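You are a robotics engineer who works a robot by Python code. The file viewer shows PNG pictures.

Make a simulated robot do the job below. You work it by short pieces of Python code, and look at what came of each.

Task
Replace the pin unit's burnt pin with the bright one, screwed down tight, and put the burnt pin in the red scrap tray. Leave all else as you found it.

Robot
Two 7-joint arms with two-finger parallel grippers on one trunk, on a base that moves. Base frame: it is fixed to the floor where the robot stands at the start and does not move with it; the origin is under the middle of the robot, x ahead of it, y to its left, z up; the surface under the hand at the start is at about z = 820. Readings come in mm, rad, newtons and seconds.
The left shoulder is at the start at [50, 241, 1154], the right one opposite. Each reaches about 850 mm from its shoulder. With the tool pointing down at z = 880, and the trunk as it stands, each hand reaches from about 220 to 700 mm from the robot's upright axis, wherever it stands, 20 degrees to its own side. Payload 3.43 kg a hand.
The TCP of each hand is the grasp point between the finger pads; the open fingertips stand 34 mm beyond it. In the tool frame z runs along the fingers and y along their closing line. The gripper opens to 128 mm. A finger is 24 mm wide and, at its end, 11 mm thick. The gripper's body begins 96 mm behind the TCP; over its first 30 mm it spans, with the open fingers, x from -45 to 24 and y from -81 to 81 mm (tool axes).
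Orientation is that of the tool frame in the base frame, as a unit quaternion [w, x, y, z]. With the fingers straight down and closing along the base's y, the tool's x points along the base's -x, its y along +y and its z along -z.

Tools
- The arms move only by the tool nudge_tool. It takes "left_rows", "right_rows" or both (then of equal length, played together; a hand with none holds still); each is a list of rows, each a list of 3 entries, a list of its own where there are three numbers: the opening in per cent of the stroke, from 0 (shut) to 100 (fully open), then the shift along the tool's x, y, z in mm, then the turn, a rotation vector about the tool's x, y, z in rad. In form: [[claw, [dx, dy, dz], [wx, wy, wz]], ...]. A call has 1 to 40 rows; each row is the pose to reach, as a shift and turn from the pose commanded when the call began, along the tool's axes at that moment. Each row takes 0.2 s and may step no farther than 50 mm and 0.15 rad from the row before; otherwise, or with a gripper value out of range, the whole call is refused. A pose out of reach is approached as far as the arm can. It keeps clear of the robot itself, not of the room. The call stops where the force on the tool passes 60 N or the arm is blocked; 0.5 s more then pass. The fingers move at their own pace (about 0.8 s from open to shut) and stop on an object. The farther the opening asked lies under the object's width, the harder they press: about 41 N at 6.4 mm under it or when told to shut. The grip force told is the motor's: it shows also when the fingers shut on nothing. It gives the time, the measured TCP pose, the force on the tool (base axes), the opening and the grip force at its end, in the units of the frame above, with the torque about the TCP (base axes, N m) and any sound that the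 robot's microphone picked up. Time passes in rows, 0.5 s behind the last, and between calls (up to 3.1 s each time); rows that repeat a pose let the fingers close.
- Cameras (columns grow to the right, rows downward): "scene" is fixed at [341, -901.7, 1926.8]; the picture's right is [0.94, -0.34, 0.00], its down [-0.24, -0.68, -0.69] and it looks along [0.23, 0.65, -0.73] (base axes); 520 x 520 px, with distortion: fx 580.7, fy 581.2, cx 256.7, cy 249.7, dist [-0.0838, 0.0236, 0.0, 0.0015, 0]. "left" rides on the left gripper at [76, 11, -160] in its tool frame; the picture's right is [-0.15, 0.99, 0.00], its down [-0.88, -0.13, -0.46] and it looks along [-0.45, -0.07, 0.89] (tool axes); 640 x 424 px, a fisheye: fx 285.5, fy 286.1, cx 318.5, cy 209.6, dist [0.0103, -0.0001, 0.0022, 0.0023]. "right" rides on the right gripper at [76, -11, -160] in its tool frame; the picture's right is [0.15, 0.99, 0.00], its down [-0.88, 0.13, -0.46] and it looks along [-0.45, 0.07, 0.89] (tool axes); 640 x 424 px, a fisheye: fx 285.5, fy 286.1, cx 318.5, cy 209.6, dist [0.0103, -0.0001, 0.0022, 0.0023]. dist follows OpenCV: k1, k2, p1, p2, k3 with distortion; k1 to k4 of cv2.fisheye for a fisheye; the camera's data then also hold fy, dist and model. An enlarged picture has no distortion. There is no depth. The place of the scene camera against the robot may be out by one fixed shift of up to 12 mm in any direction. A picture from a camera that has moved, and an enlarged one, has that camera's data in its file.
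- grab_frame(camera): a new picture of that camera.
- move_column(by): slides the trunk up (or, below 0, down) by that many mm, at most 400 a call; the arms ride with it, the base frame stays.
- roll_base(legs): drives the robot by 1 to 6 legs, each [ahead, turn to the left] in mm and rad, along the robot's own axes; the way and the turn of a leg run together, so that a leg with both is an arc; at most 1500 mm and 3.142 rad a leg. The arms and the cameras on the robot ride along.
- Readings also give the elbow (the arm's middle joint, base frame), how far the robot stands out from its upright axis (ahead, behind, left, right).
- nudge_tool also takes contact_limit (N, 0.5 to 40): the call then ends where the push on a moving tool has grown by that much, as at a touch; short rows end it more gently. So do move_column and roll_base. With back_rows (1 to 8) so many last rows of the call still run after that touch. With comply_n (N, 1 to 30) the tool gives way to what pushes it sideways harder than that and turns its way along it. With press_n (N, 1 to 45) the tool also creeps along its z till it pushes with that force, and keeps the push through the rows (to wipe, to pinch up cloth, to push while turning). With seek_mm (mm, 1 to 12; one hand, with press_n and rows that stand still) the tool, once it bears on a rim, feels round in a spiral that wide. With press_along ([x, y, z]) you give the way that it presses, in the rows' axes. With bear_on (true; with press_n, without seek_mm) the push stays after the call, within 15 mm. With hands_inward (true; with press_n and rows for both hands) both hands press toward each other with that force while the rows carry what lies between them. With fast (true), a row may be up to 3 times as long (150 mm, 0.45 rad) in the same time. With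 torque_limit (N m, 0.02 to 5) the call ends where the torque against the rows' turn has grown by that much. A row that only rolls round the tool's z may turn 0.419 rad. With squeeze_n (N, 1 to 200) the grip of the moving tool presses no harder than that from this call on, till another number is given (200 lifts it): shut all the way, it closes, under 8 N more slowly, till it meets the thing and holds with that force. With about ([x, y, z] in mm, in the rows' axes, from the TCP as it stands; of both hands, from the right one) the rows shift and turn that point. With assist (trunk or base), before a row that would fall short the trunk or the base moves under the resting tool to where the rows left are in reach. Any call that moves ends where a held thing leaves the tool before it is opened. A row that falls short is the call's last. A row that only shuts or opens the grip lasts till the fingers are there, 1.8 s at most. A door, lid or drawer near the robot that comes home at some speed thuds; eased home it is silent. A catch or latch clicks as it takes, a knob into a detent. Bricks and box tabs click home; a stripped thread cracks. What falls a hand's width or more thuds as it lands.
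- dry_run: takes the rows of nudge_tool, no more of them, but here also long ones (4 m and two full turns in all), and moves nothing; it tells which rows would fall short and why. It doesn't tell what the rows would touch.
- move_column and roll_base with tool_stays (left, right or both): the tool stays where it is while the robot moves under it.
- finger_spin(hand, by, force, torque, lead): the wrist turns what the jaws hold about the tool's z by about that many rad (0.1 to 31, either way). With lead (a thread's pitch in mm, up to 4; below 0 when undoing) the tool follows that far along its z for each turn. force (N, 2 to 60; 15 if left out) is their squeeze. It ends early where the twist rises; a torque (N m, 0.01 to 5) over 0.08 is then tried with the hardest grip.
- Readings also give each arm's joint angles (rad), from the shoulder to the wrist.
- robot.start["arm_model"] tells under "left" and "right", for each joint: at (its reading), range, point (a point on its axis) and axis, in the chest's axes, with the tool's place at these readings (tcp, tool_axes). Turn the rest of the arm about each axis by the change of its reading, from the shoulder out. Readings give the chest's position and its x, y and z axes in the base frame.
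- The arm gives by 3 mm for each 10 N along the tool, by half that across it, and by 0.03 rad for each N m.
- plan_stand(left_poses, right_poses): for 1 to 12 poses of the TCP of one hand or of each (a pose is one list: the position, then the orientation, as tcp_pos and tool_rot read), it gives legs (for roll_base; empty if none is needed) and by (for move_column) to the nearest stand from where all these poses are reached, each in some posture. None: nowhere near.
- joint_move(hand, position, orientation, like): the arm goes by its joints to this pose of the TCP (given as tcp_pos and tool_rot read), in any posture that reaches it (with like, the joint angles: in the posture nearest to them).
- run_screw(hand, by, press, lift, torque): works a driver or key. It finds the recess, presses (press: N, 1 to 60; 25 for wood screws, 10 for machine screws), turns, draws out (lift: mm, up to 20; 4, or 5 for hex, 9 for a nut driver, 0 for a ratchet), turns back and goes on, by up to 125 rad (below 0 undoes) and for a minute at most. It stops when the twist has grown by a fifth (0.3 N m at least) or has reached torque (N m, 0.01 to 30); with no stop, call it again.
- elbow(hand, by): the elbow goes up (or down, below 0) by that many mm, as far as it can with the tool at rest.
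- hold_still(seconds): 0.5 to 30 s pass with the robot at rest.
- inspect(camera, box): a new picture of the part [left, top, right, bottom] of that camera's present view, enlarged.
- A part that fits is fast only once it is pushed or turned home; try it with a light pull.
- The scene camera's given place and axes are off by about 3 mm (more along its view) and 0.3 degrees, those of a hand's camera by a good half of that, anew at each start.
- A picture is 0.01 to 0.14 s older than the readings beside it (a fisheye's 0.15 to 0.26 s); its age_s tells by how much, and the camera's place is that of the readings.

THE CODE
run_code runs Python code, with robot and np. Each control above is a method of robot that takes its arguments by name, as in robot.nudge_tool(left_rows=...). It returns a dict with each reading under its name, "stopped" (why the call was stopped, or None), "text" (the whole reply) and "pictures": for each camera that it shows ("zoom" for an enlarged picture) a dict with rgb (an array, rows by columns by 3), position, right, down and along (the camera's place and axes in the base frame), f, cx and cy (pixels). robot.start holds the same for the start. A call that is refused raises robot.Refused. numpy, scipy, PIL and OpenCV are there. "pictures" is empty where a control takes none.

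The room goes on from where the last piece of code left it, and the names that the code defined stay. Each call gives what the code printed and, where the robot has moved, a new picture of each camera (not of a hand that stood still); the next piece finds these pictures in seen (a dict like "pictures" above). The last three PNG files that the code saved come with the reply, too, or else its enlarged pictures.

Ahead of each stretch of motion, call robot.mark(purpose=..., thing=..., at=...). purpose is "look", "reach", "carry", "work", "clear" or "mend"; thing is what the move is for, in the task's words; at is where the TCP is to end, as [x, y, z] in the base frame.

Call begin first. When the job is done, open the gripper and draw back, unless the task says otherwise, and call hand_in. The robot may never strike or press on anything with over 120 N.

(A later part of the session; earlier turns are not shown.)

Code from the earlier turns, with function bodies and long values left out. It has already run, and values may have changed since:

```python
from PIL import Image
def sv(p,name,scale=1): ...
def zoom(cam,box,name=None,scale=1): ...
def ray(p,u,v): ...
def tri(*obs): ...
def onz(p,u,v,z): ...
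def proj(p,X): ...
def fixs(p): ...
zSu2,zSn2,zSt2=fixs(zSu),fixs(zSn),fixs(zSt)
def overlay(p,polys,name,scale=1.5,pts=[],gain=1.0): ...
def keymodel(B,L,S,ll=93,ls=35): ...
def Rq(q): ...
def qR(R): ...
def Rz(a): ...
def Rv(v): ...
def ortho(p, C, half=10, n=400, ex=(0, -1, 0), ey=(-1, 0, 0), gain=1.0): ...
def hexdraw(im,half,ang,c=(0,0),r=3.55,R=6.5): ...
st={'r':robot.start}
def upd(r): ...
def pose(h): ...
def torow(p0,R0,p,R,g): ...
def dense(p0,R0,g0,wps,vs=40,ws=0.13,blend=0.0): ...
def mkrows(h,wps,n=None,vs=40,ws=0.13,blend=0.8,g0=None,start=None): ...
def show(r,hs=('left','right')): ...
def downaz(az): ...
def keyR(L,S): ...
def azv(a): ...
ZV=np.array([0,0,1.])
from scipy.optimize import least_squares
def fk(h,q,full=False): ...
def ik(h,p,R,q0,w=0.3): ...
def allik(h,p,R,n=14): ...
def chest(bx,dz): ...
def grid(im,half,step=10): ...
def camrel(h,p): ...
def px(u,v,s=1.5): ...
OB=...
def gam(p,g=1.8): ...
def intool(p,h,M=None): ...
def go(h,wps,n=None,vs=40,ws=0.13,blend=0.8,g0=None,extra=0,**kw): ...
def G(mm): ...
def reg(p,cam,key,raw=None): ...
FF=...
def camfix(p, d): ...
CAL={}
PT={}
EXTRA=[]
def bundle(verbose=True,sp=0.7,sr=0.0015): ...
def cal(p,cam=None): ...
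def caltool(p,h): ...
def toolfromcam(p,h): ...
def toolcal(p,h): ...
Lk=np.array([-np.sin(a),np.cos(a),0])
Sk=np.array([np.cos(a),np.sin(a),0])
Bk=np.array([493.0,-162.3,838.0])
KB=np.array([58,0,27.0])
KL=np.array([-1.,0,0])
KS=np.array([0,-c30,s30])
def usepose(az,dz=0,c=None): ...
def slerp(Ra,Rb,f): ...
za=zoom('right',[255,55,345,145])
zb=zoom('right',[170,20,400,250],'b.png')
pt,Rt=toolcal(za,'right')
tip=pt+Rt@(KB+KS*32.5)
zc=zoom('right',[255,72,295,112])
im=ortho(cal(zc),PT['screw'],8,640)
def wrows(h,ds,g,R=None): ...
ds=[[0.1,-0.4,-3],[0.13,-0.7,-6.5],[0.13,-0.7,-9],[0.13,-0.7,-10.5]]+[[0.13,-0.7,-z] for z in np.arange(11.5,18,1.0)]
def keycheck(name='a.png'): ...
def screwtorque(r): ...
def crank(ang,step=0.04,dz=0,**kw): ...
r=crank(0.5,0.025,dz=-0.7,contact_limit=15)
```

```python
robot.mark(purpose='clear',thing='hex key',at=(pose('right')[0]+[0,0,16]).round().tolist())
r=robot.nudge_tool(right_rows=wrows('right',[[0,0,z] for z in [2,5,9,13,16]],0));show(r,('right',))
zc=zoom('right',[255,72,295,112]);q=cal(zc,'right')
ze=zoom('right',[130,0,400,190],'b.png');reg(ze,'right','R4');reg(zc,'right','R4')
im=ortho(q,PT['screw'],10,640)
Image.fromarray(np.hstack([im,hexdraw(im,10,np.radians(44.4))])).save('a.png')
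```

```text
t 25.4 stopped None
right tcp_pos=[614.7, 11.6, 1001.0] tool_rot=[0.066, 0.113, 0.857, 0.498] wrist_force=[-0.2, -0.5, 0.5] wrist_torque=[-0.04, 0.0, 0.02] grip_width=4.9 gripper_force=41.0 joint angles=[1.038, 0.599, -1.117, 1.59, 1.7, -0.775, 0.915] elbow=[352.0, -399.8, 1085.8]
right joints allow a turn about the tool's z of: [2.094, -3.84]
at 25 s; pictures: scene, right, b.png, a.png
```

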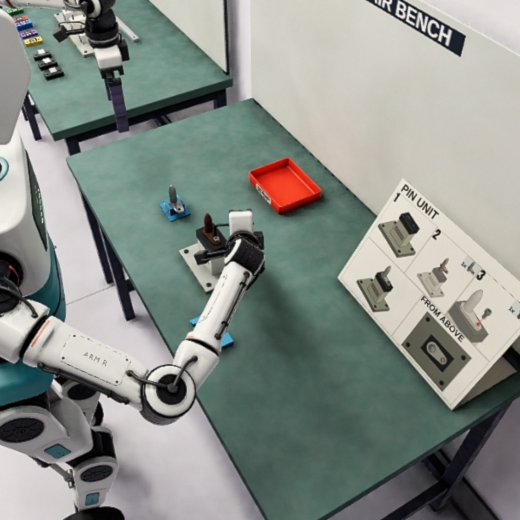

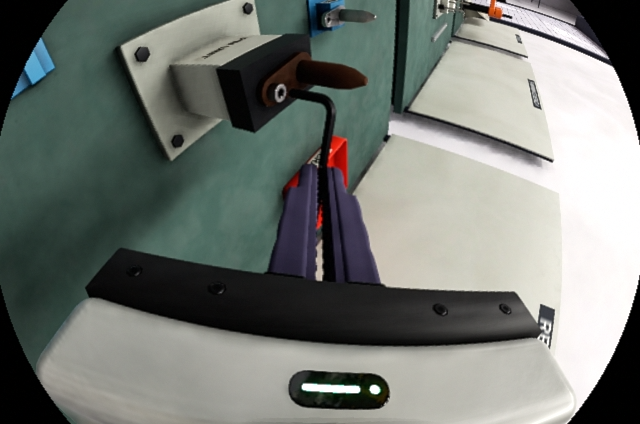

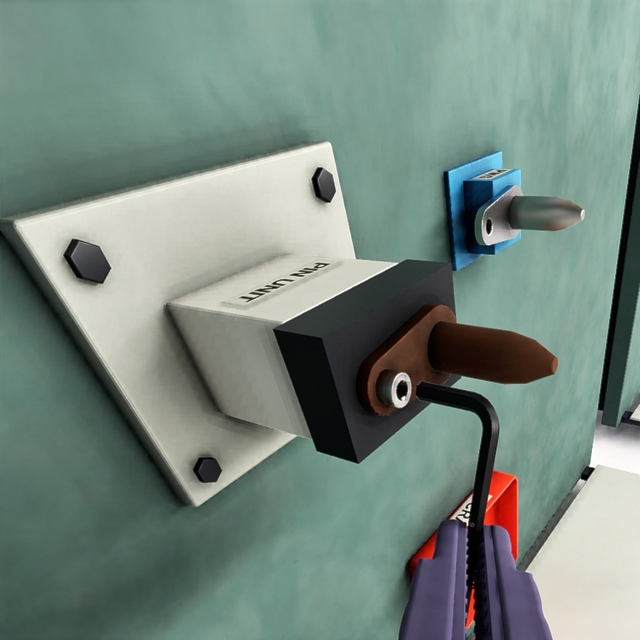

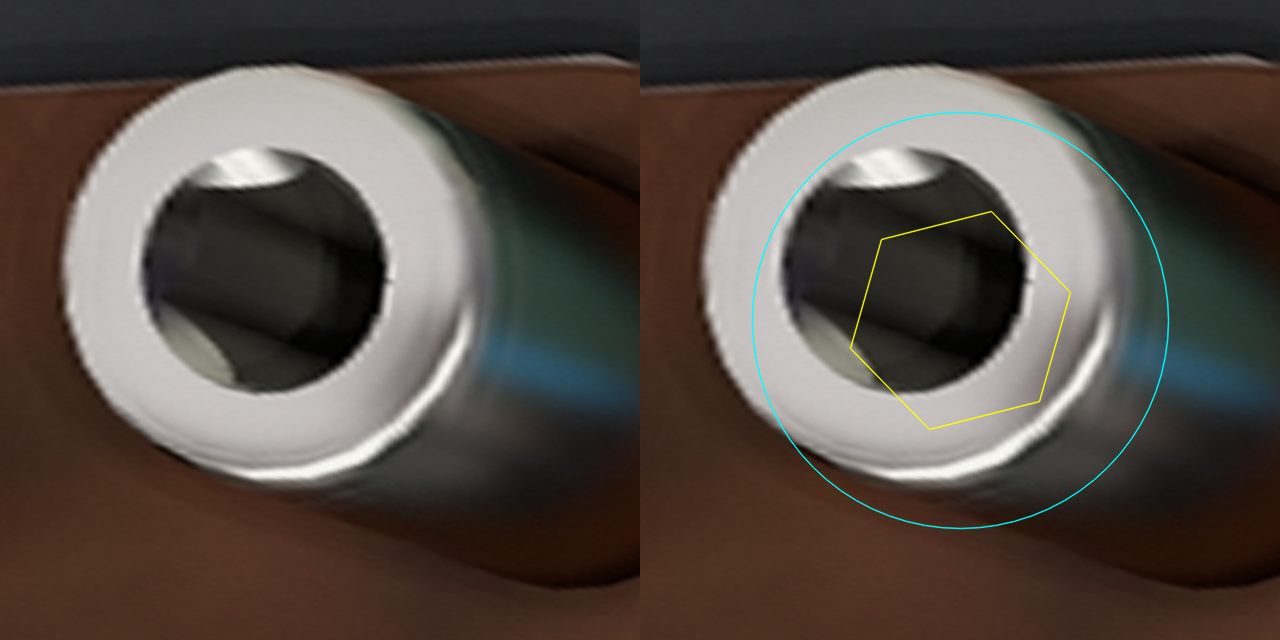

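```python
def keypose(B,L,S):
    Kt=np.stack([KL,KS,np.cross(KL,KS)],1);Kw=np.stack([L,S,np.cross(L,S)],1);R=Kw@Kt.T;return B-R@KB,R
Pk,Rk=keypose(Bk,Lk,Sk);print(Pk)
p0,R0=pose('right')
wps=[(p0+[-12,-25,22],slerp(R0,Rk,0.08),0),(Pk+[55,30,125],slerp(R0,Rk,0.7),0),(Pk+[5,0,45],Rk,0),(Pk+[0,0,8],Rk,0)]
rows=mkrows('right',wps,vs=25,ws=0.135,blend=1.0);d=robot.dry_run(right_rows=rows)['text'];print(len(rows),d)
for g,dd,w in rows[::3]:
    P=p0+R0@dd;R=R0@Rv(w);print((P+R@(KB+KS*32.5)).round(),(P+R@[0,0,34]).round(),(P+R@[76,-11,-160]).round())
if d.startswith('every'):
    robot.mark(purpose='carry',thing='hex key',at=Pk.round().tolist())
    r=robot.nudge_tool(right_rows=rows+[rows[-1]]);show(r,('right',))
    zk9=zoom('right',[270,60,380,220]);overlay(caltool(zk9,'right'),keymodel(KB,KL,KS,91.5,32.5),'a.png',gain=1.5)
```

```text
[ 465.59234489 -109.43157425  861.3826859 ]
22 every row is in reach
[563.  45. 956.] [620.  37. 986.] [ 503. -112. 1073.]
[547.  -5. 957.] [598.   6. 997.] [ 498. -151. 1092.]
[539. -48. 939.] [574. -17. 983.] [ 494. -174. 1094.]
[537. -87. 929.] [553. -39. 970.] [ 488. -190. 1099.]
[ 539. -119.  926.] [533. -62. 957.] [ 476. -199. 1104.]
[ 538. -142.  908.] [512. -84. 923.] [ 455. -202. 1086.]
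[ 530. -153.  880.] [ 490. -102.  877.] [ 426. -201. 1050.]
[ 524. -154.  846.] [ 482. -105.  840.] [ 416. -200. 1013.]
t 30.3 stopped None
right tcp_pos=[465.8, -109.5, 869.5] tool_rot=[-0.202, 0.762, -0.594, 0.159] wrist_force=[-0.2, 0.7, -0.3] wrist_torque=[0.01, -0.02, 0.0] grip_width=4.9 gripper_force=41.3 joint angles=[1.183, 0.735, -1.747, 2.278, 0.545, -1.353, -0.122] elbow=[344.4, -431.9, 1119.3]
right joints allow a turn about the tool's z of: [4.363, -3.665]
at 30 s; pictures: scene, right, a.png
```

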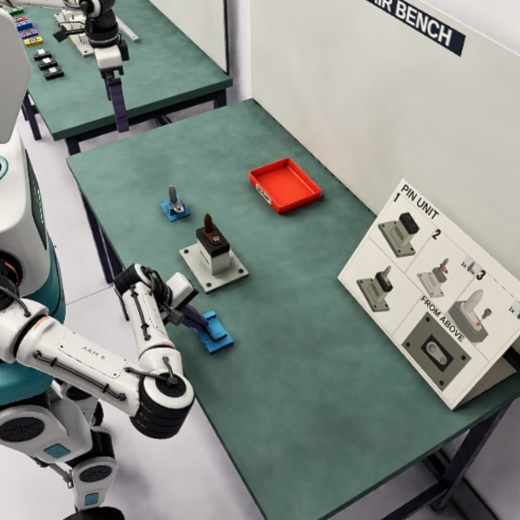

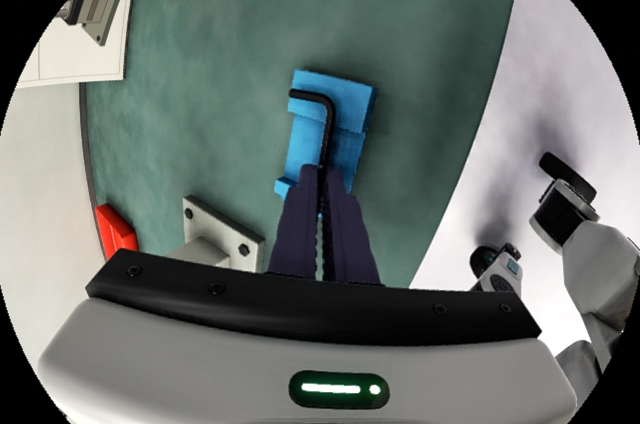

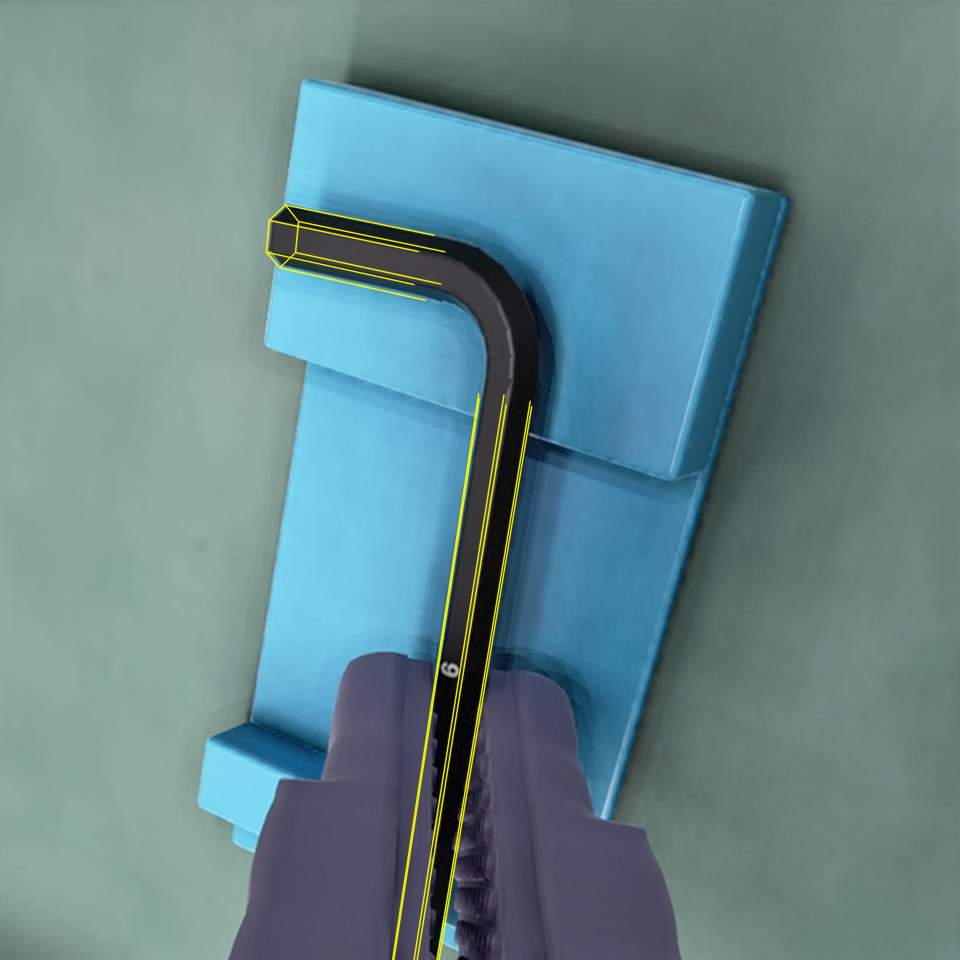

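```python
def locate(h,obs,sr=0.002,sp=3.0,verbose=True):
    # obs: (picture,u,v,world point); all pictures from one rest state. gives the tool pose that fits them
    def f(d):
        r=list(d[:3]/sp)+list(d[3:]/sr)
        for p,u,v,X in obs: r+=list((proj(camfix(p,CAL[h]+d),X)-[u,v])/1.2)
        return np.array(r)
    s=least_squares(f,np.zeros(6),x_scale=[1,1,1,.003,.003,.003]);d=s.x
    q=camfix(obs[0][0],CAL[h]+d);m=caltool(obs[0][0],h)
    Rc=np.stack([q['right'],q['down'],q['along']],1);Rm=np.stack([m['right'],m['down'],m['along']],1)
    U,_,Vt=np.linalg.svd(Rc@Rm.T);R=U@Vt;P=q['position']-R@m['position']
    if verbose:print('located',P.round(2),'read',pose(h)[0],'res',(s.fun[6:]*1.2).round(1),'d',d.round(4))
    return P,R,d
P,R,_=locate('right',[(zk9,*px(303,79),PT['A']),(zk9,*px(752,193),PT['B']),(zk9,*px(671,478),PT['C']),(zk9,*px(264,346),PT['D'])])
dB=Bk-(P+R@KB);print(dB)
ds=[[dB[0]*min(1,2*f),dB[1]*min(1,2*f),(dB[2]-0.6)*f] for f in [0.25,0.5,0.7,0.85,0.94,1.0]]
r=robot.nudge_tool(right_rows=wrows('right',ds,0),contact_limit=2.5);show(r,('right',))
```

```text
located [ 466.02 -108.41  868.98] read [ 465.8 -109.5  869.5] res [ 0.1  0.1  0.1 -0.4 -0.6  1.1  0.3 -0.9] d [-1.1229e+00  4.1380e-01 -1.6090e-01  3.0000e-04 -1.0000e-04  8.0000e-04]
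[-0.14308828 -0.82004552 -7.72066029]
t 31.7 stopped None
right tcp_pos=[466.2, -109.9, 862.6] tool_rot=[-0.202, 0.762, -0.594, 0.16] wrist_force=[-0.3, -0.9, 1.6] wrist_torque=[-0.1, -0.03, -0.01] grip_width=4.9 gripper_force=41.0 joint angles=[1.171, 0.733, -1.754, 2.265, 0.524, -1.344, -0.12] elbow=[342.4, -432.0, 1118.7]
right joints allow a turn about the tool's z of: [4.363, -3.665]
at 32 s; pictures: scene, right
```

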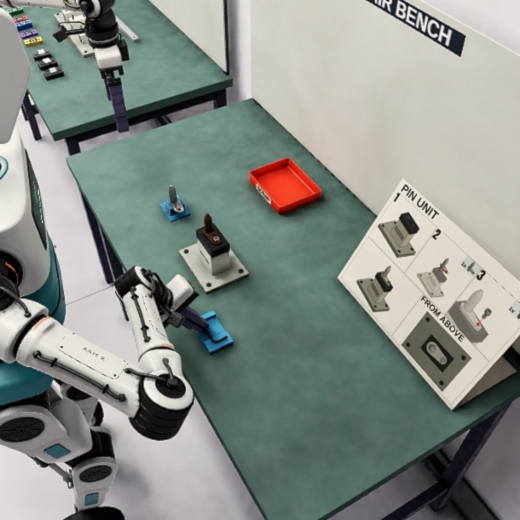

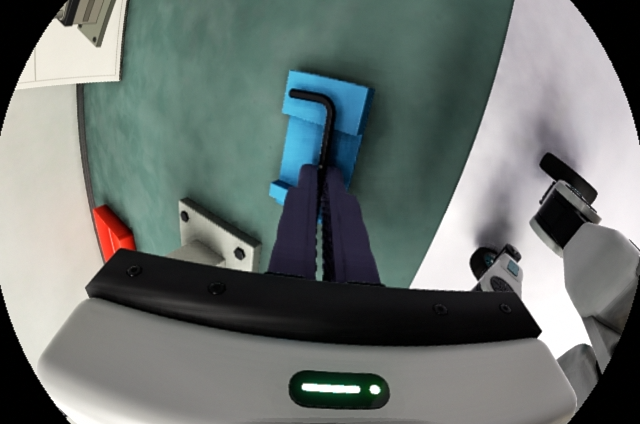

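```python
SCREW=PT['screw'].copy()
p0,R0=pose('right');Rs=downaz(-80)
Ps=SCREW+[0,0,34+10]
wps=[(p0-R0[:,2]*22,R0,G(10)),(p0+[5,8,75],slerp(R0,Rs,0.3),G(14)),(Ps+[-25,-55,22],Rs,G(21)),(Ps+[0,0,10],Rs,G(21)),(Ps,Rs,G(21))]
rows=mkrows('right',wps,vs=25,blend=0.8);d=robot.dry_run(right_rows=rows)['text'];print(len(rows),d)
for g,dd,w in rows:
    P=p0+R0@dd;R=R0@Rv(w);print((P+R@[0,0,34]).round(),end=' ')
if d.startswith('every'):
    robot.mark(purpose='clear',thing='hex key',at=(p0-R0[:,2]*22).round().tolist())
    r=robot.nudge_tool(right_rows=[[G(10),[0,0,0],[0,0,0]]]);show(r,('right',))
    zk10=zoom('right',[270,70,380,220]);overlay(caltool(zk10,'right'),keymodel(KB,KL,KS,91.5,32.5),'a.png',gain=1.5)
    robot.mark(purpose='reach',thing='screw of the burnt pin',at=(SCREW+[0,0,27]).round().tolist())
    r=robot.nudge_tool(right_rows=rows+[rows[-1]]);show(r,('right',))
    zg=zoom('right',[255,115,385,245]);Image.fromarray(gam(zg,1.4)).resize((960,960),Image.LANCZOS).save('b.png')
```

```text
15 every row is in reach
[ 481. -106.  837.] [ 478. -106.  850.] [ 477. -105.  869.] [ 481. -101.  890.] [487. -92. 907.] [496. -78. 920.] [506. -63. 932.] [515. -47. 944.] [525. -31. 956.] [535. -15. 966.] [544.   3. 972.] [554.  22. 970.] [562.  39. 963.] [565.  48. 957.] [567.  50. 954.] t 32.5 stopped None
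right tcp_pos=[465.3, -111.1, 861.9] tool_rot=[-0.202, 0.762, -0.594, 0.16] wrist_force=[0.0, -0.9, 2.8] wrist_torque=[0.0, -0.03, 0.01] grip_width=10.2 gripper_force=0.1 joint angles=[1.166, 0.731, -1.758, 2.267, 0.517, -1.346, -0.117] elbow=[342.3, -435.1, 1117.7]
right joints allow a turn about the tool's z of: [4.363, -3.665]
t 35.8 stopped None
right tcp_pos=[566.3, 50.2, 985.7] tool_rot=[-0.001, 0.768, -0.641, 0.002] wrist_force=[0.1, 0.4, 0.0] wrist_torque=[-0.01, 0.0, 0.01] grip_width=21.3 gripper_force=0.0 joint angles=[1.517, -0.014, -1.457, 1.164, 1.473, -1.655, -0.581] elbow=[430.6, -216.2, 1199.9]
right joints allow a turn about the tool's z of: [3.491, -2.269]
at 36 s; pictures: scene, right, a.png, b.png
```

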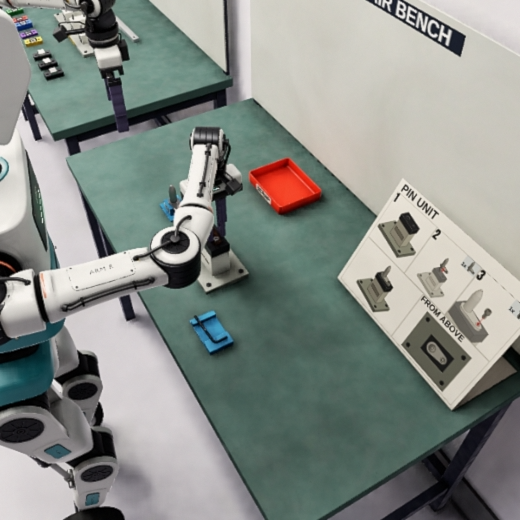

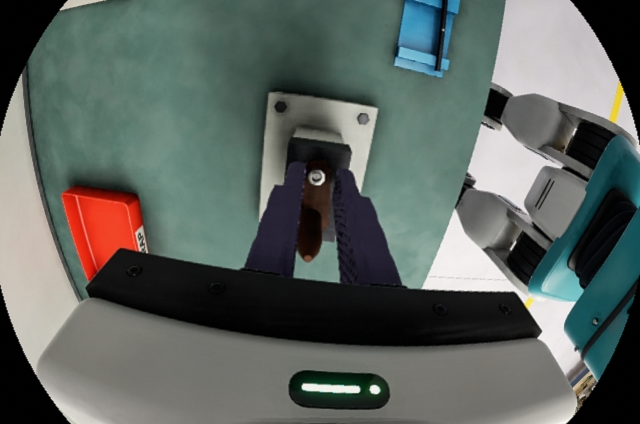

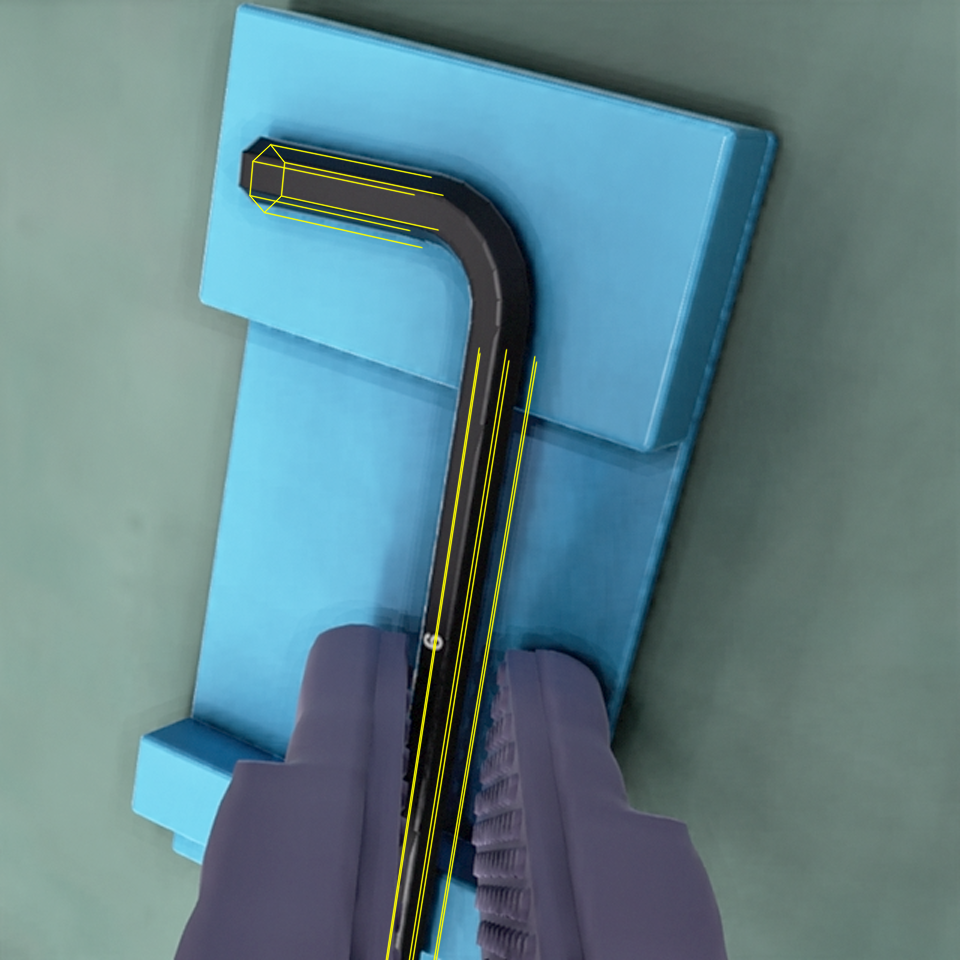

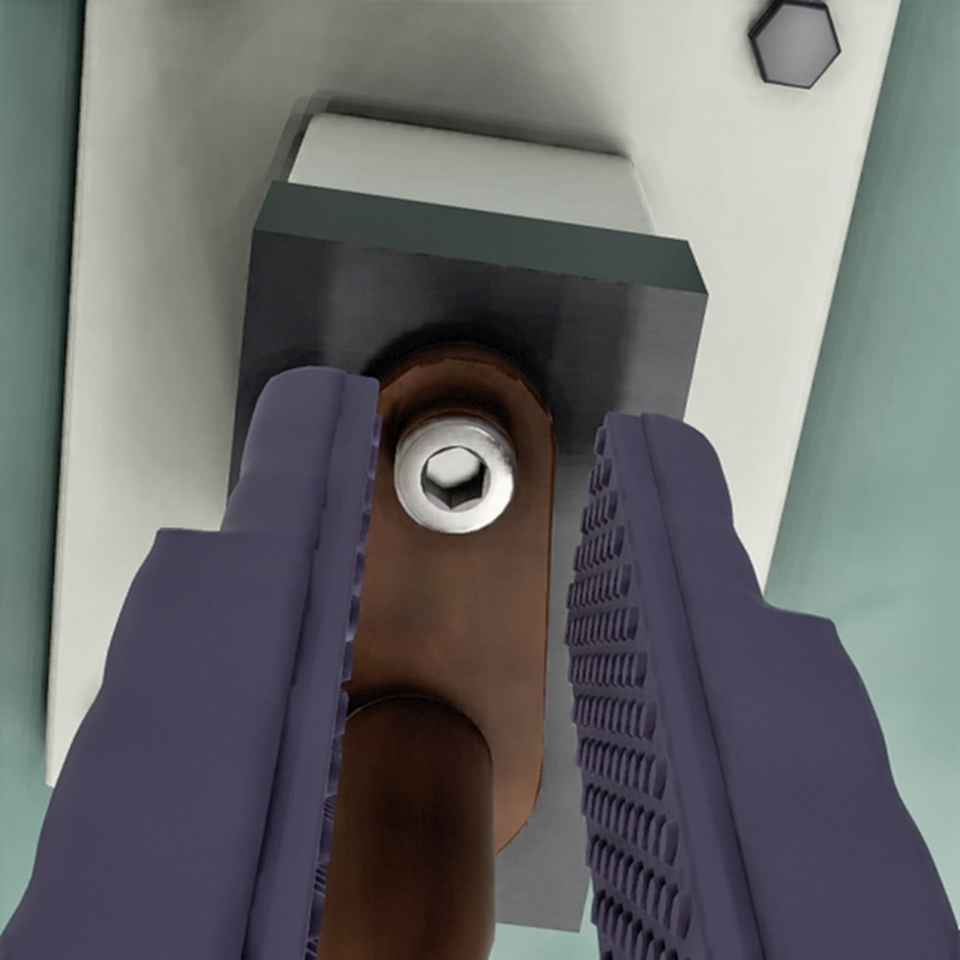

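```python
reg(zg,'right','R5')
OB['screw'].append((zg,*px(454.5,478)));OB['b-y+x'].append((zg,*px(252,229)));OB['b-y-x'].append((zg,*px(708,294)));OB['b+y-x'].append((zg,*px(579,932)))
OB['b-y-x'].append((ze,321,337));OB['b-y+x'].append((ze,359,463));OB['b+y-x'].append((ze,453,264));OB['screw'].append((ze,402,389));OB['oldtip'].append((ze,554,365));OB['newtip'].append((ze,582,214))
FF+= [('right',zg,*px(380,379),1,-1,21.3),('right',zg,*px(607,412),1,1,21.3)]
bundle(sp=1.0)
pt,Rt=toolcal(zg,'right');print(pt,pose('right')[0],'screw in tool',Rt.T@(PT['screw']-pt),Rt[:,2])
```

```text
cost 68.5 dof 133 finger [ 0.98 11.79 33.42]
left [-0.1  1.3  0.7] [ 0.0009 -0.0039 -0.0019]
right [-0.4 -0.5  4.7] [-0.0024 -0.0027  0.0001]
scene [9.7 2.5 9.9] [-0.0004 -0.0039 -0.0021]
L0 [ 0.6  0.2 -0.4] [-0.     -0.      0.0001]
L1 [-0.4 -0.5 -0.3] [ 0.0007 -0.0009  0.0005]
R0 [-0.1  0.3  0. ] [-0.0007 -0.0001 -0.0007]
R1 [-0.4 -0.6  0.8] [ 0.0002 -0.0003 -0.0003]
R2 [ 0.1  0.1 -0.3] [ 0.0002 -0.0003  0.0009]
R3 [ 0.9 -0.1  0.5] [-0.0002  0.0005  0.0002]
R4 [-0.9 -0.5  0.3] [ 0.0003 -0.0004 -0.0004]
R5 [ 1.2 -0.3 -0.8] [0.     0.0004 0.0003]
S [0. 0. 0.] [0. 0. 0.]
A [ 535.8 -167.9  834.2]
B [ 477.5 -178.6  834.2]
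C [ 472.2 -147.7  834.1]
D [ 530.2 -137.1  834.3]
six [ 482.7 -119.5  840.8]
plate [457.9 -71.  822.6]
plateC [ 472.  -147.6  823.7]
screw [567.1  50.7 944.4]
oldtip [559.8  90.  991.2]
b+y-x [531.3 109.1 930.3]
b-y-x [546.3  26.7 930.3]
b-y+x [595.2  35.9 930.4]
b+y+x [580.1 117.7 930.3]
newtip [518.3 315.5 911.6]
newhole [526.  276.2 856.8]
h1 [493.2 333.  850.5]
h2 [482.2 349.2 824.4]
tray [758.8 366.1 853.9]
[565.15159972  49.53626957 987.657569  ] [566.3  50.2 985.7] screw in tool [-0.99832704 -1.98977844 43.30888024] [ 0.00324809 -0.00329862 -0.99998928]
at 36 s; pictures: none, as the robot has not moved
```

```python
rows=[[G(21),[-1.0*min(1,f*2.2),-2.0*min(1,f*2.2),16.3*f],[0,0,0]] for f in [0.2,0.45,0.7,0.88,1.0]]
r=robot.nudge_tool(right_rows=rows,contact_limit=3);show(r,('right',))
def circ(C,rad,ax=(0,0,1),n=40):
    ax=np.array(ax,float);a=np.cross(ax,[0.3,1,0.1]);a/=np.linalg.norm(a);b=np.cross(ax,a)
    return [np.array(C)+rad*(np.cos(t)*a+np.sin(t)*b) for t in np.linspace(0,2*np.pi,n)]
zh=zoom('right',[275,140,365,230]);overlay(caltool(zh,'right'),[circ([0,0,27],6.5),circ([0,0,27],3.75),circ([0,0,35],6.5)],'a.png',gain=1.4)
```

```text
t 37.1 stopped None
right tcp_pos=[567.1, 52.3, 970.1] tool_rot=[-0.001, 0.768, -0.641, 0.002] wrist_force=[-0.1, -0.3, 0.3] wrist_torque=[0.01, 0.0, 0.0] grip_width=21.3 gripper_force=0.2 joint angles=[1.491, -0.019, -1.471, 1.15, 1.45, -1.628, -0.588] elbow=[429.1, -214.3, 1191.5]
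right joints allow a turn about the tool's z of: [3.665, -2.269]
at 37 s; pictures: scene, right, a.png
```

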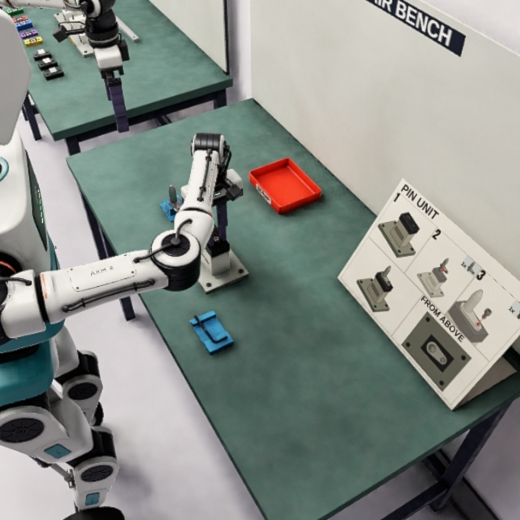

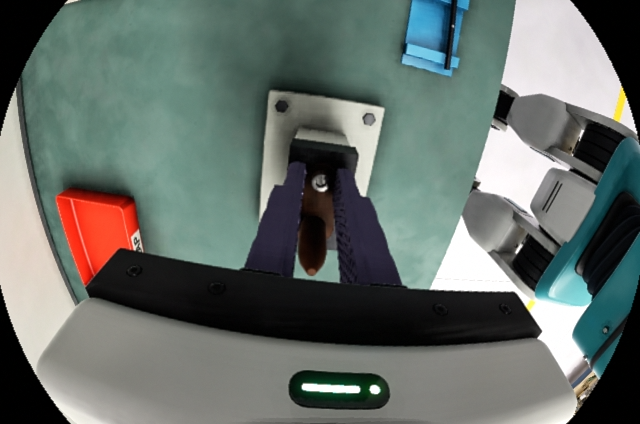

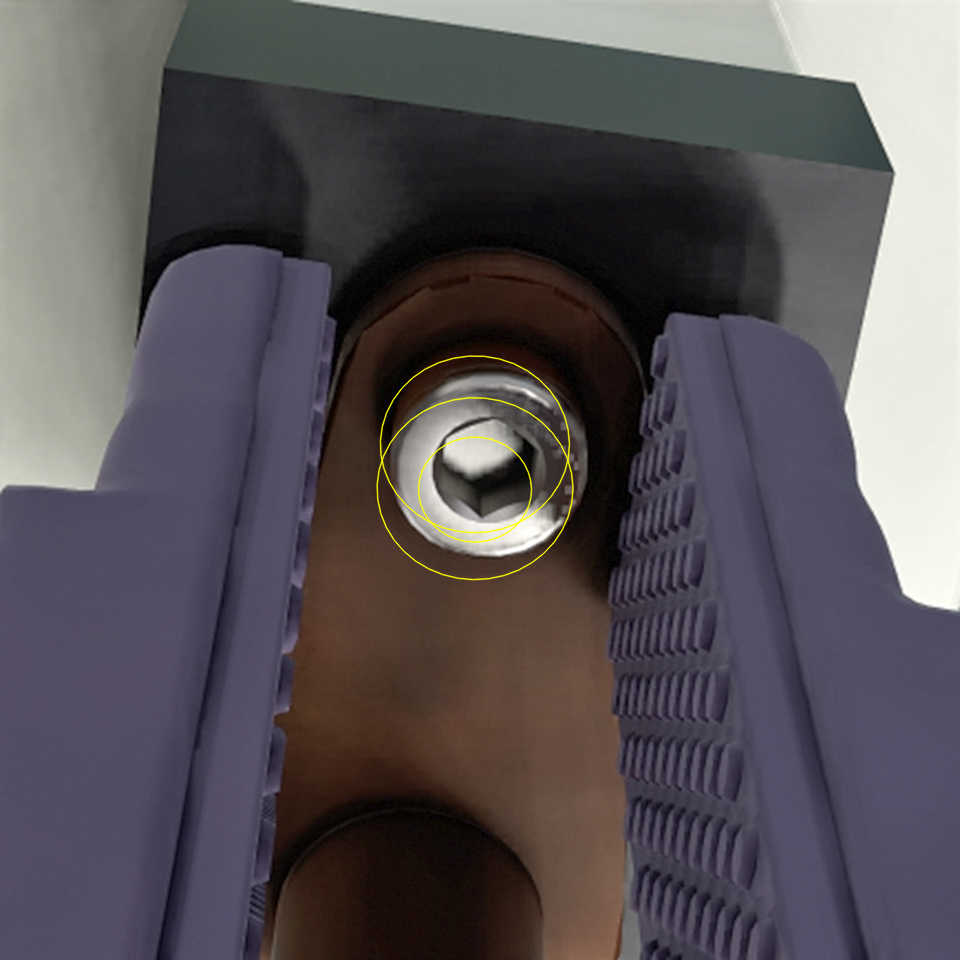

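```python
P,R,_=locate('right',[(zh,*px(164,67),PT['b-y+x']),(zh,*px(895,173),PT['b-y-x']),(zh,*px(490,470),PT['screw'])])
print('screw in tool',R.T@(PT['screw']-P))
P2,R2,_=locate('right',[(zg,*px(252,229),PT['b-y+x']),(zg,*px(708,294),PT['b-y-x']),(zg,*px(454.5,478),PT['screw'])])
print('before',R2.T@(PT['screw']-P2))
zi=zoom('right',[250,80,395,290]);Image.fromarray(gam(zi,1.4)).resize((960,960),Image.LANCZOS).save('a.png')
```

```text
located [567.41  52.6  970.9 ] read [567.1  52.3 970.1] res [-0.3  0.8  0.1 -0.8  0.2 -0. ] d [-8.9830e-01  2.2601e+00  1.1440e-01 -2.0000e-04  1.0000e-04 -1.3000e-03]
screw in tool [ 1.71172813  0.79262273 26.54880954]
located [565.11  49.38 987.96] read [567.1  52.3 970.1] res [-0.2  0.  -0.2 -0.4  0.4  0.3] d [ 1.3142e+00 -2.3040e-01 -1.1127e+00  1.0000e-04  1.0000e-04 -3.0000e-04]
before [-1.13974387 -2.03554845 43.61545323]
at 37 s; pictures: a.png
```

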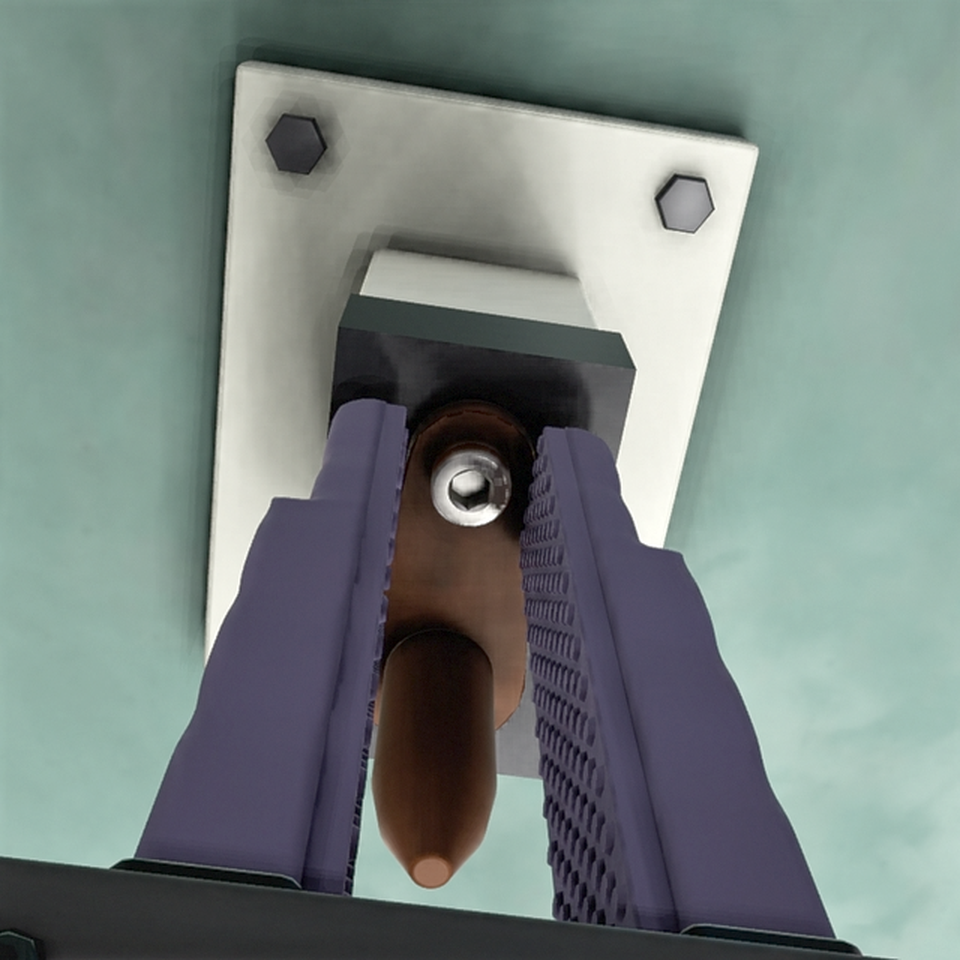

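```python
r=robot.nudge_tool(right_rows=[[G(21),[1.6,0.8,-0.2],[0,0,0]]]);show(r,('right',))
robot.mark(purpose='work',thing='screw of the burnt pin',at=(SCREW+[0,0,37]).round().tolist())
r=robot.finger_spin(hand='right',by=-12.5,force=15,lead=-1.25);show(r,('right',))
zh=zoom('right',[275,140,365,230]);overlay(caltool(zh,'right'),[circ([0,0,27],6.5),circ([0,0,27],3.75),circ([0,0,35],6.5)],'a.png',gain=1.4)
```

```text
t 37.6 stopped None
right tcp_pos=[567.5, 48.8, 970.1] tool_rot=[-0.001, 0.767, -0.641, 0.002] wrist_force=[0.5, -0.6, 0.1] wrist_torque=[-0.04, 0.0, 0.01] grip_width=21.3 gripper_force=0.0 joint angles=[1.489, -0.01, -1.471, 1.162, 1.45, -1.628, -0.585] elbow=[431.0, -216.9, 1189.7]
right joints allow a turn about the tool's z of: [3.665, -2.269]
t 94.7 stopped None
right tcp_pos=[566.9, 50.0, 972.6] tool_rot=[-0.002, 0.75, -0.662, 0.0] wrist_force=[-0.1, 0.1, 0.1] wrist_torque=[0.01, 0.0, 0.02] grip_width=19.8 gripper_force=0.0 joint angles=[1.223, -0.105, -1.026, 1.155, 0.986, -1.913, -0.639] elbow=[413.3, -189.1, 1115.0]
fingers rolled: -12.497 | strokes: 6
at 95 s; pictures: scene, right, a.png
```

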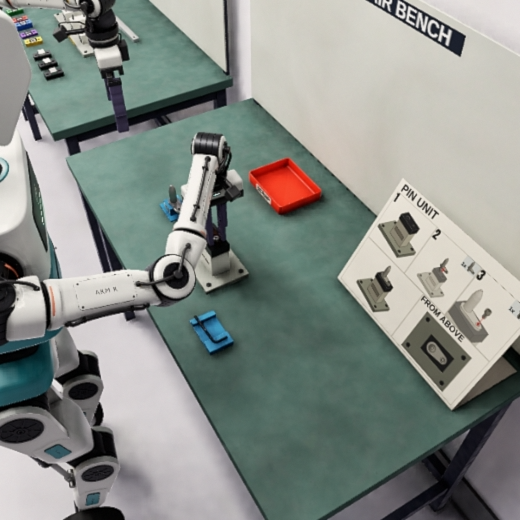

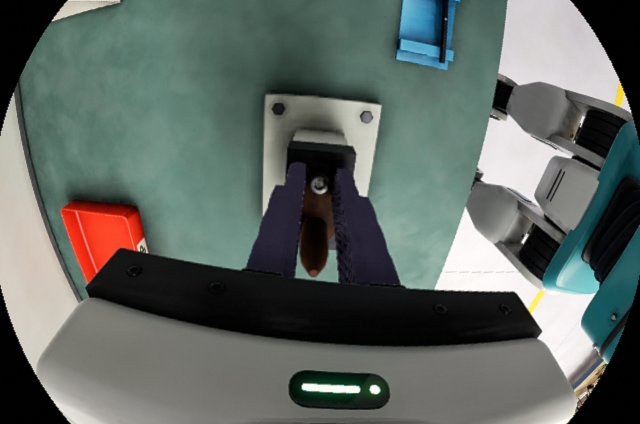

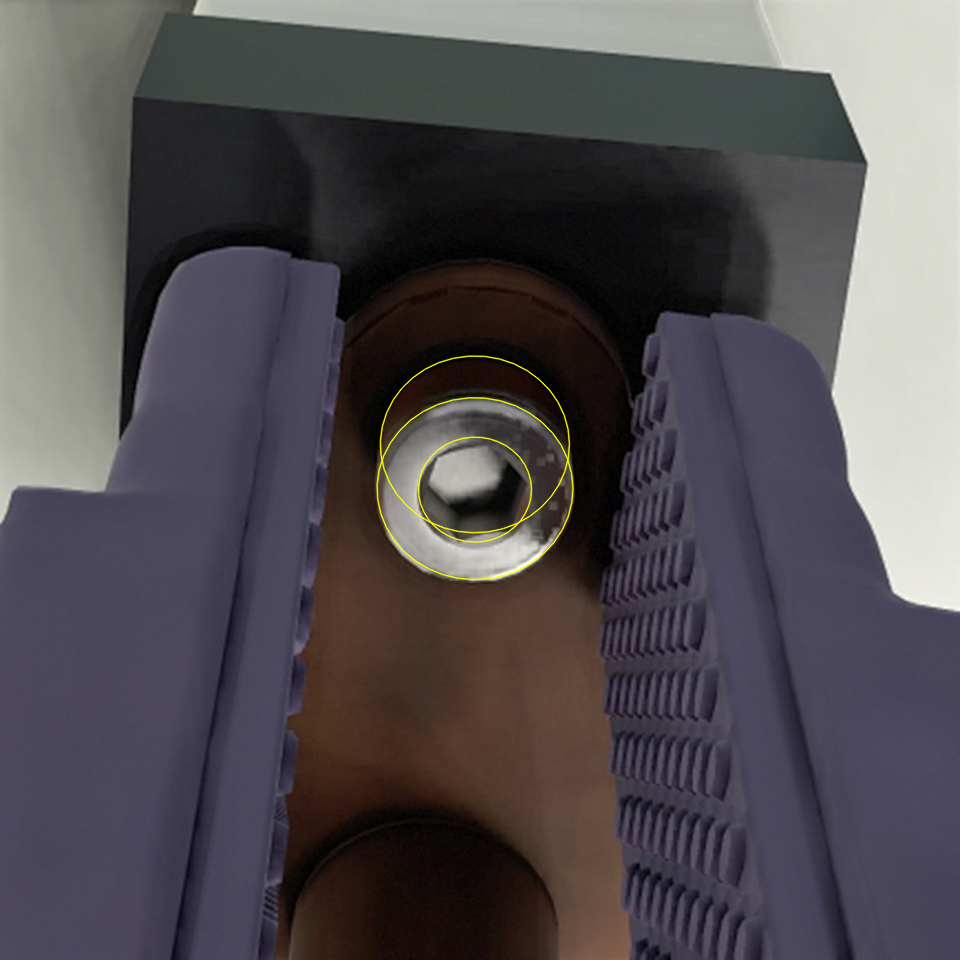

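```python
P,R,_=locate('right',[(zh,*px(133,96),PT['b-y+x']),(zh,*px(868,163),PT['b-y-x'])],sp=1.5)
print('axis point in tool',R.T@(PT['screw']-P))
r=robot.finger_spin(hand='right',by=-31,force=15,lead=-1.25);show(r,('right',))
zh=zoom('right',[275,140,365,230]);overlay(caltool(zh,'right'),[circ([0,0,27],6.5),circ([0,0,27],3.75),circ([0,0,35],6.5)],'a.png',gain=1.4)
zs=fixs(zoom('scene',[190,205,250,265],'b.png'))
```

```text
located [566.92  51.27 971.43] read [566.9  50.  972.6] res [ 0.3  0.9 -0.3 -1. ] d [-4.0170e-01 -6.5400e-01  1.4117e+00  2.0000e-04  1.0000e-04 -1.3000e-03]
axis point in tool [6.28389009e-01 6.37351260e-03 2.70789100e+01]
t 150.2 stopped it has come off its thread and is still held
right tcp_pos=[565.8, 50.3, 981.8] tool_rot=[-0.001, 0.944, 0.329, -0.002] wrist_force=[-0.9, 0.0, -0.4] wrist_torque=[0.0, -0.02, 0.03] grip_width=12.0 gripper_force=13.1 joint angles=[1.407, -0.04, -1.279, 1.147, 1.3, -1.772, -2.674] elbow=[425.7, -210.5, 1165.6]
fingers rolled: -14.661 | strokes: 6 | stopped: it has come off its thread and is still held
at 150 s; pictures: scene, right, a.png, b.png
```

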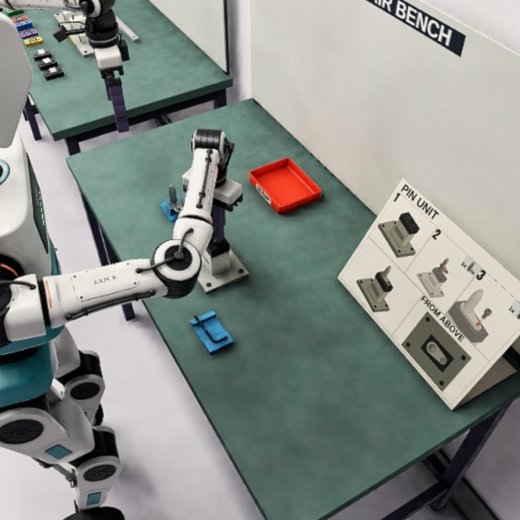

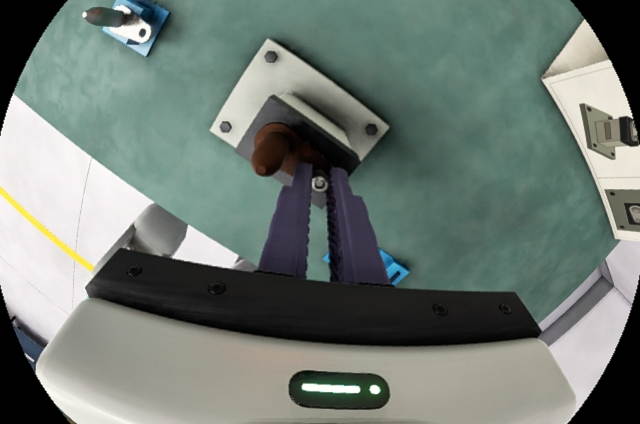

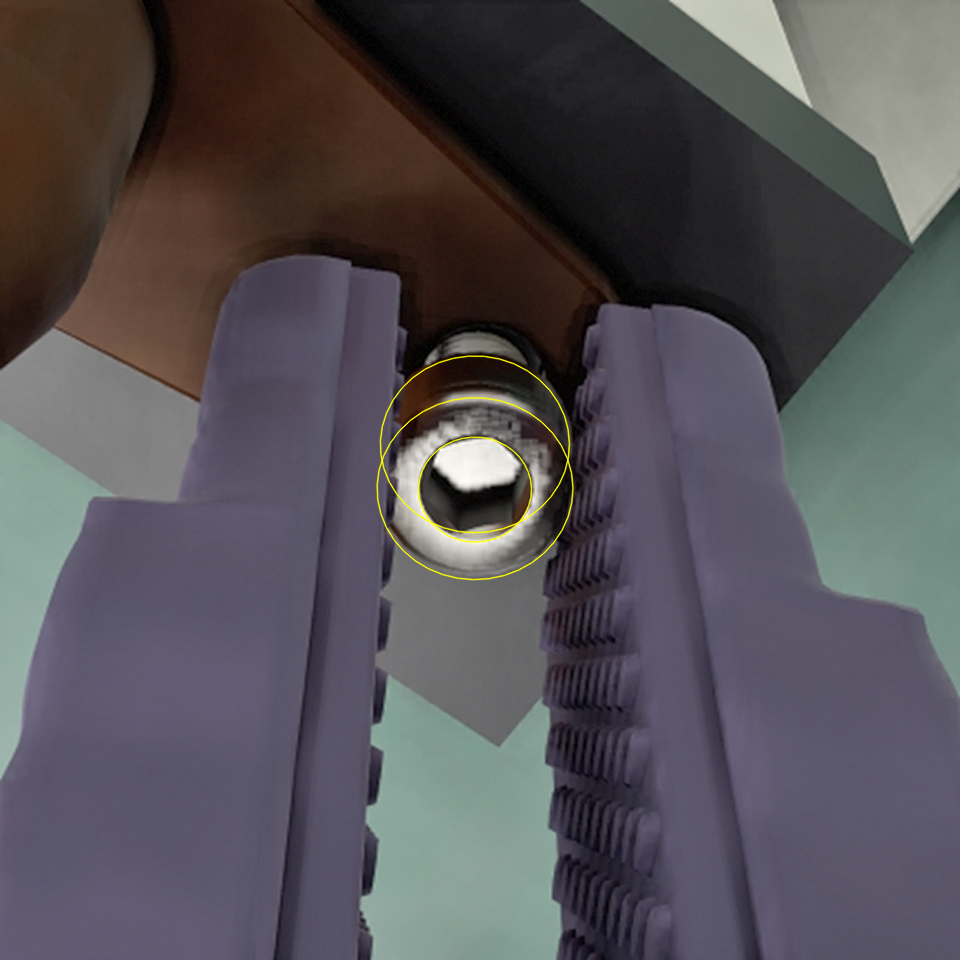

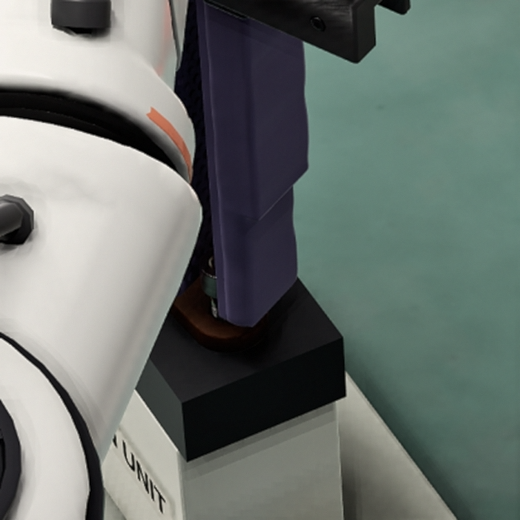

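```python
OUT=pose('right')
q=cal(zSt2);TR=[onz(q,*uv,854) for uv in [(56,156),(275,76),(466,262),(232,358)]];print(TR,np.mean(TR,0))
C=np.array(st['r']['chest position']);print(C)
PIN=PT['oldtip'].copy();NEW=PT['newtip'].copy()
Rl=downaz(-80);Rtray=Rv(azv(100)*-np.radians(35))@Rl;print(Rtray[:,2])
Ptray=np.array([856,300,823.])-Rtray[:,2]*66
seq=[('pre',PIN+[0,0,48],Rl),('grasp',PIN+[0,0,-11],Rl),('lift',PIN+[0,0,25],Rl),('tray+',Ptray+[0,0,60],Rtray),('tray',Ptray,Rtray),('newpre',NEW+[0,0,48],Rl),('new',NEW+[0,0,-11],Rl),('carry',PIN+[0,80,30],Rl)]
qs=np.array(st['r']['left_joint angles'])
for kk,(q,m) in sorted(allik('left',seq[0][1]-C,Rl,20).items()):
    print(kk);q1=q.copy()
    for nm,P,R in seq:
        q,e,m=ik('left',P-C,R,q);print('  ',nm,q.round(2),round(e,1),round(m,2),(fk('left',q,True)[2][3]+C).round())
    for s in np.linspace(0,1,7):
        p,R,pts=fk('left',qs+(q1-qs)*s,True);print('     ',(p+C).round(),R[:,2].round(2),(pts[3]+C).round())
```

```text
[array([758.6, 366.1, 854. ]), array([887.1, 390. , 854. ]), array([921. , 221.7, 854. ]), array([788.2, 195.1, 854. ])] [838.725 293.225 854.   ]
[7.1700e+01 8.0000e-01 1.2087e+03]
[ 0.56486252  0.0996005  -0.81915204]
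(0, 0)
   pre [ 2.14  0.3  -2.17  1.53  2.16 -1.24  2.71] 0.0 0.29 [ 382.  316. 1362.]
   grasp [ 2.03  0.29 -2.2   1.55  2.07 -1.14  2.75] 0.0 0.25 [ 397.  314. 1333.]
   lift [ 2.08  0.3  -2.16  1.54  2.11 -1.22  2.74] 0.0 0.27 [ 389.  319. 1347.]
   tray+ [ 1.56  0.46 -1.89  0.87  1.35 -0.83  2.34] 0.0 0.66 [ 408.  362. 1200.]
   tray [ 1.45  0.41 -1.9   0.76  1.34 -0.73  2.34] 0.0 0.66 [ 411.  347. 1167.]
   newpre [ 1.88  1.04 -2.    1.83  1.68 -1.37  2.49] 0.0 0.51 [ 288.  501. 1253.]
   new [ 1.74  1.02 -2.02  1.8   1.59 -1.26  2.5 ] 0.0 0.5 [ 297.  497. 1229.]
   carry [ 1.96  0.59 -1.96  1.63  1.89 -1.4   2.69] 0.0 0.31 [ 372.  400. 1304.]
      [ 415.  277. 1220.] [ 0.  0. -1.] [ 180.  460. 1422.]
      [ 472.  253. 1302.] [ 0.33 -0.77 -0.54] [ 119.  522. 1343.]
      [ 559.  342. 1396.] [ 0.64 -0.73  0.24] [ 125.  551. 1243.]
      [ 680.  398. 1342.] [ 0.87 -0.35  0.36] [ 194.  542. 1171.]
      [ 761.  260. 1206.] [ 0.9  -0.41 -0.12] [ 292.  498. 1163.]
      [ 692.   89. 1086.] [ 0.5  -0.5  -0.71] [ 371.  427. 1221.]
      [ 560.   90. 1039.] [-0. -0. -1.] [ 396.  339. 1318.]
(0, 1)
   pre [ 1.91  0.4  -1.83  1.53 -1.25  1.46 -0.32] 0.0 0.54 [ 400.  344. 1301.]
   grasp [ 1.79  0.4  -1.85  1.55 -1.36  1.39 -0.29] 0.0 0.62 [ 409.  345. 1267.]
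   lift [ 1.89  0.39 -1.87  1.54 -1.27  1.41 -0.32] 0.0 0.6 [ 403.  343. 1294.]
   tray+ [ 1.51  0.47 -1.76  0.87 -1.88  0.88 -0.81] 0.0 0.8 [ 406.  365. 1188.]
   tray [ 1.4   0.42 -1.76  0.76 -1.92  0.78 -0.82] 0.0 0.73 [ 408.  350. 1155.]
   newpre [ 1.87  1.04 -1.99  1.83 -1.47  1.38 -0.65] 0.0 0.57 [ 288.  501. 1251.]
   new [ 1.74  1.02 -2.02  1.8  -1.56  1.26 -0.64] 0.0 0.55 [ 297.  497. 1229.]
   carry [ 1.91  0.61 -1.89  1.63 -1.3   1.44 -0.43] 0.0 0.57 [ 374.  404. 1292.]
      [ 415.  277. 1220.] [ 0.  0. -1.] [ 180.  460. 1422.]
      [ 425.  372. 1205.] [ 0.13 -0.26 -0.96] [ 120.  522. 1344.]
      [ 447.  393. 1144.] [ 0.18 -0.51 -0.84] [ 124.  550. 1245.]
      [ 491.  327. 1086.] [ 0.08 -0.67 -0.74] [ 190.  543. 1172.]
      [ 524.  213. 1057.] [-0.09 -0.65 -0.75] [ 286.  500. 1158.]
      [ 535.  117. 1042.] [-0.17 -0.42 -0.89] [ 369.  431. 1209.]
      [ 560.   90. 1039.] [ 0. -0. -1.] [ 400.  344. 1301.]
at 150 s; pictures: none, as the robot has not moved
```

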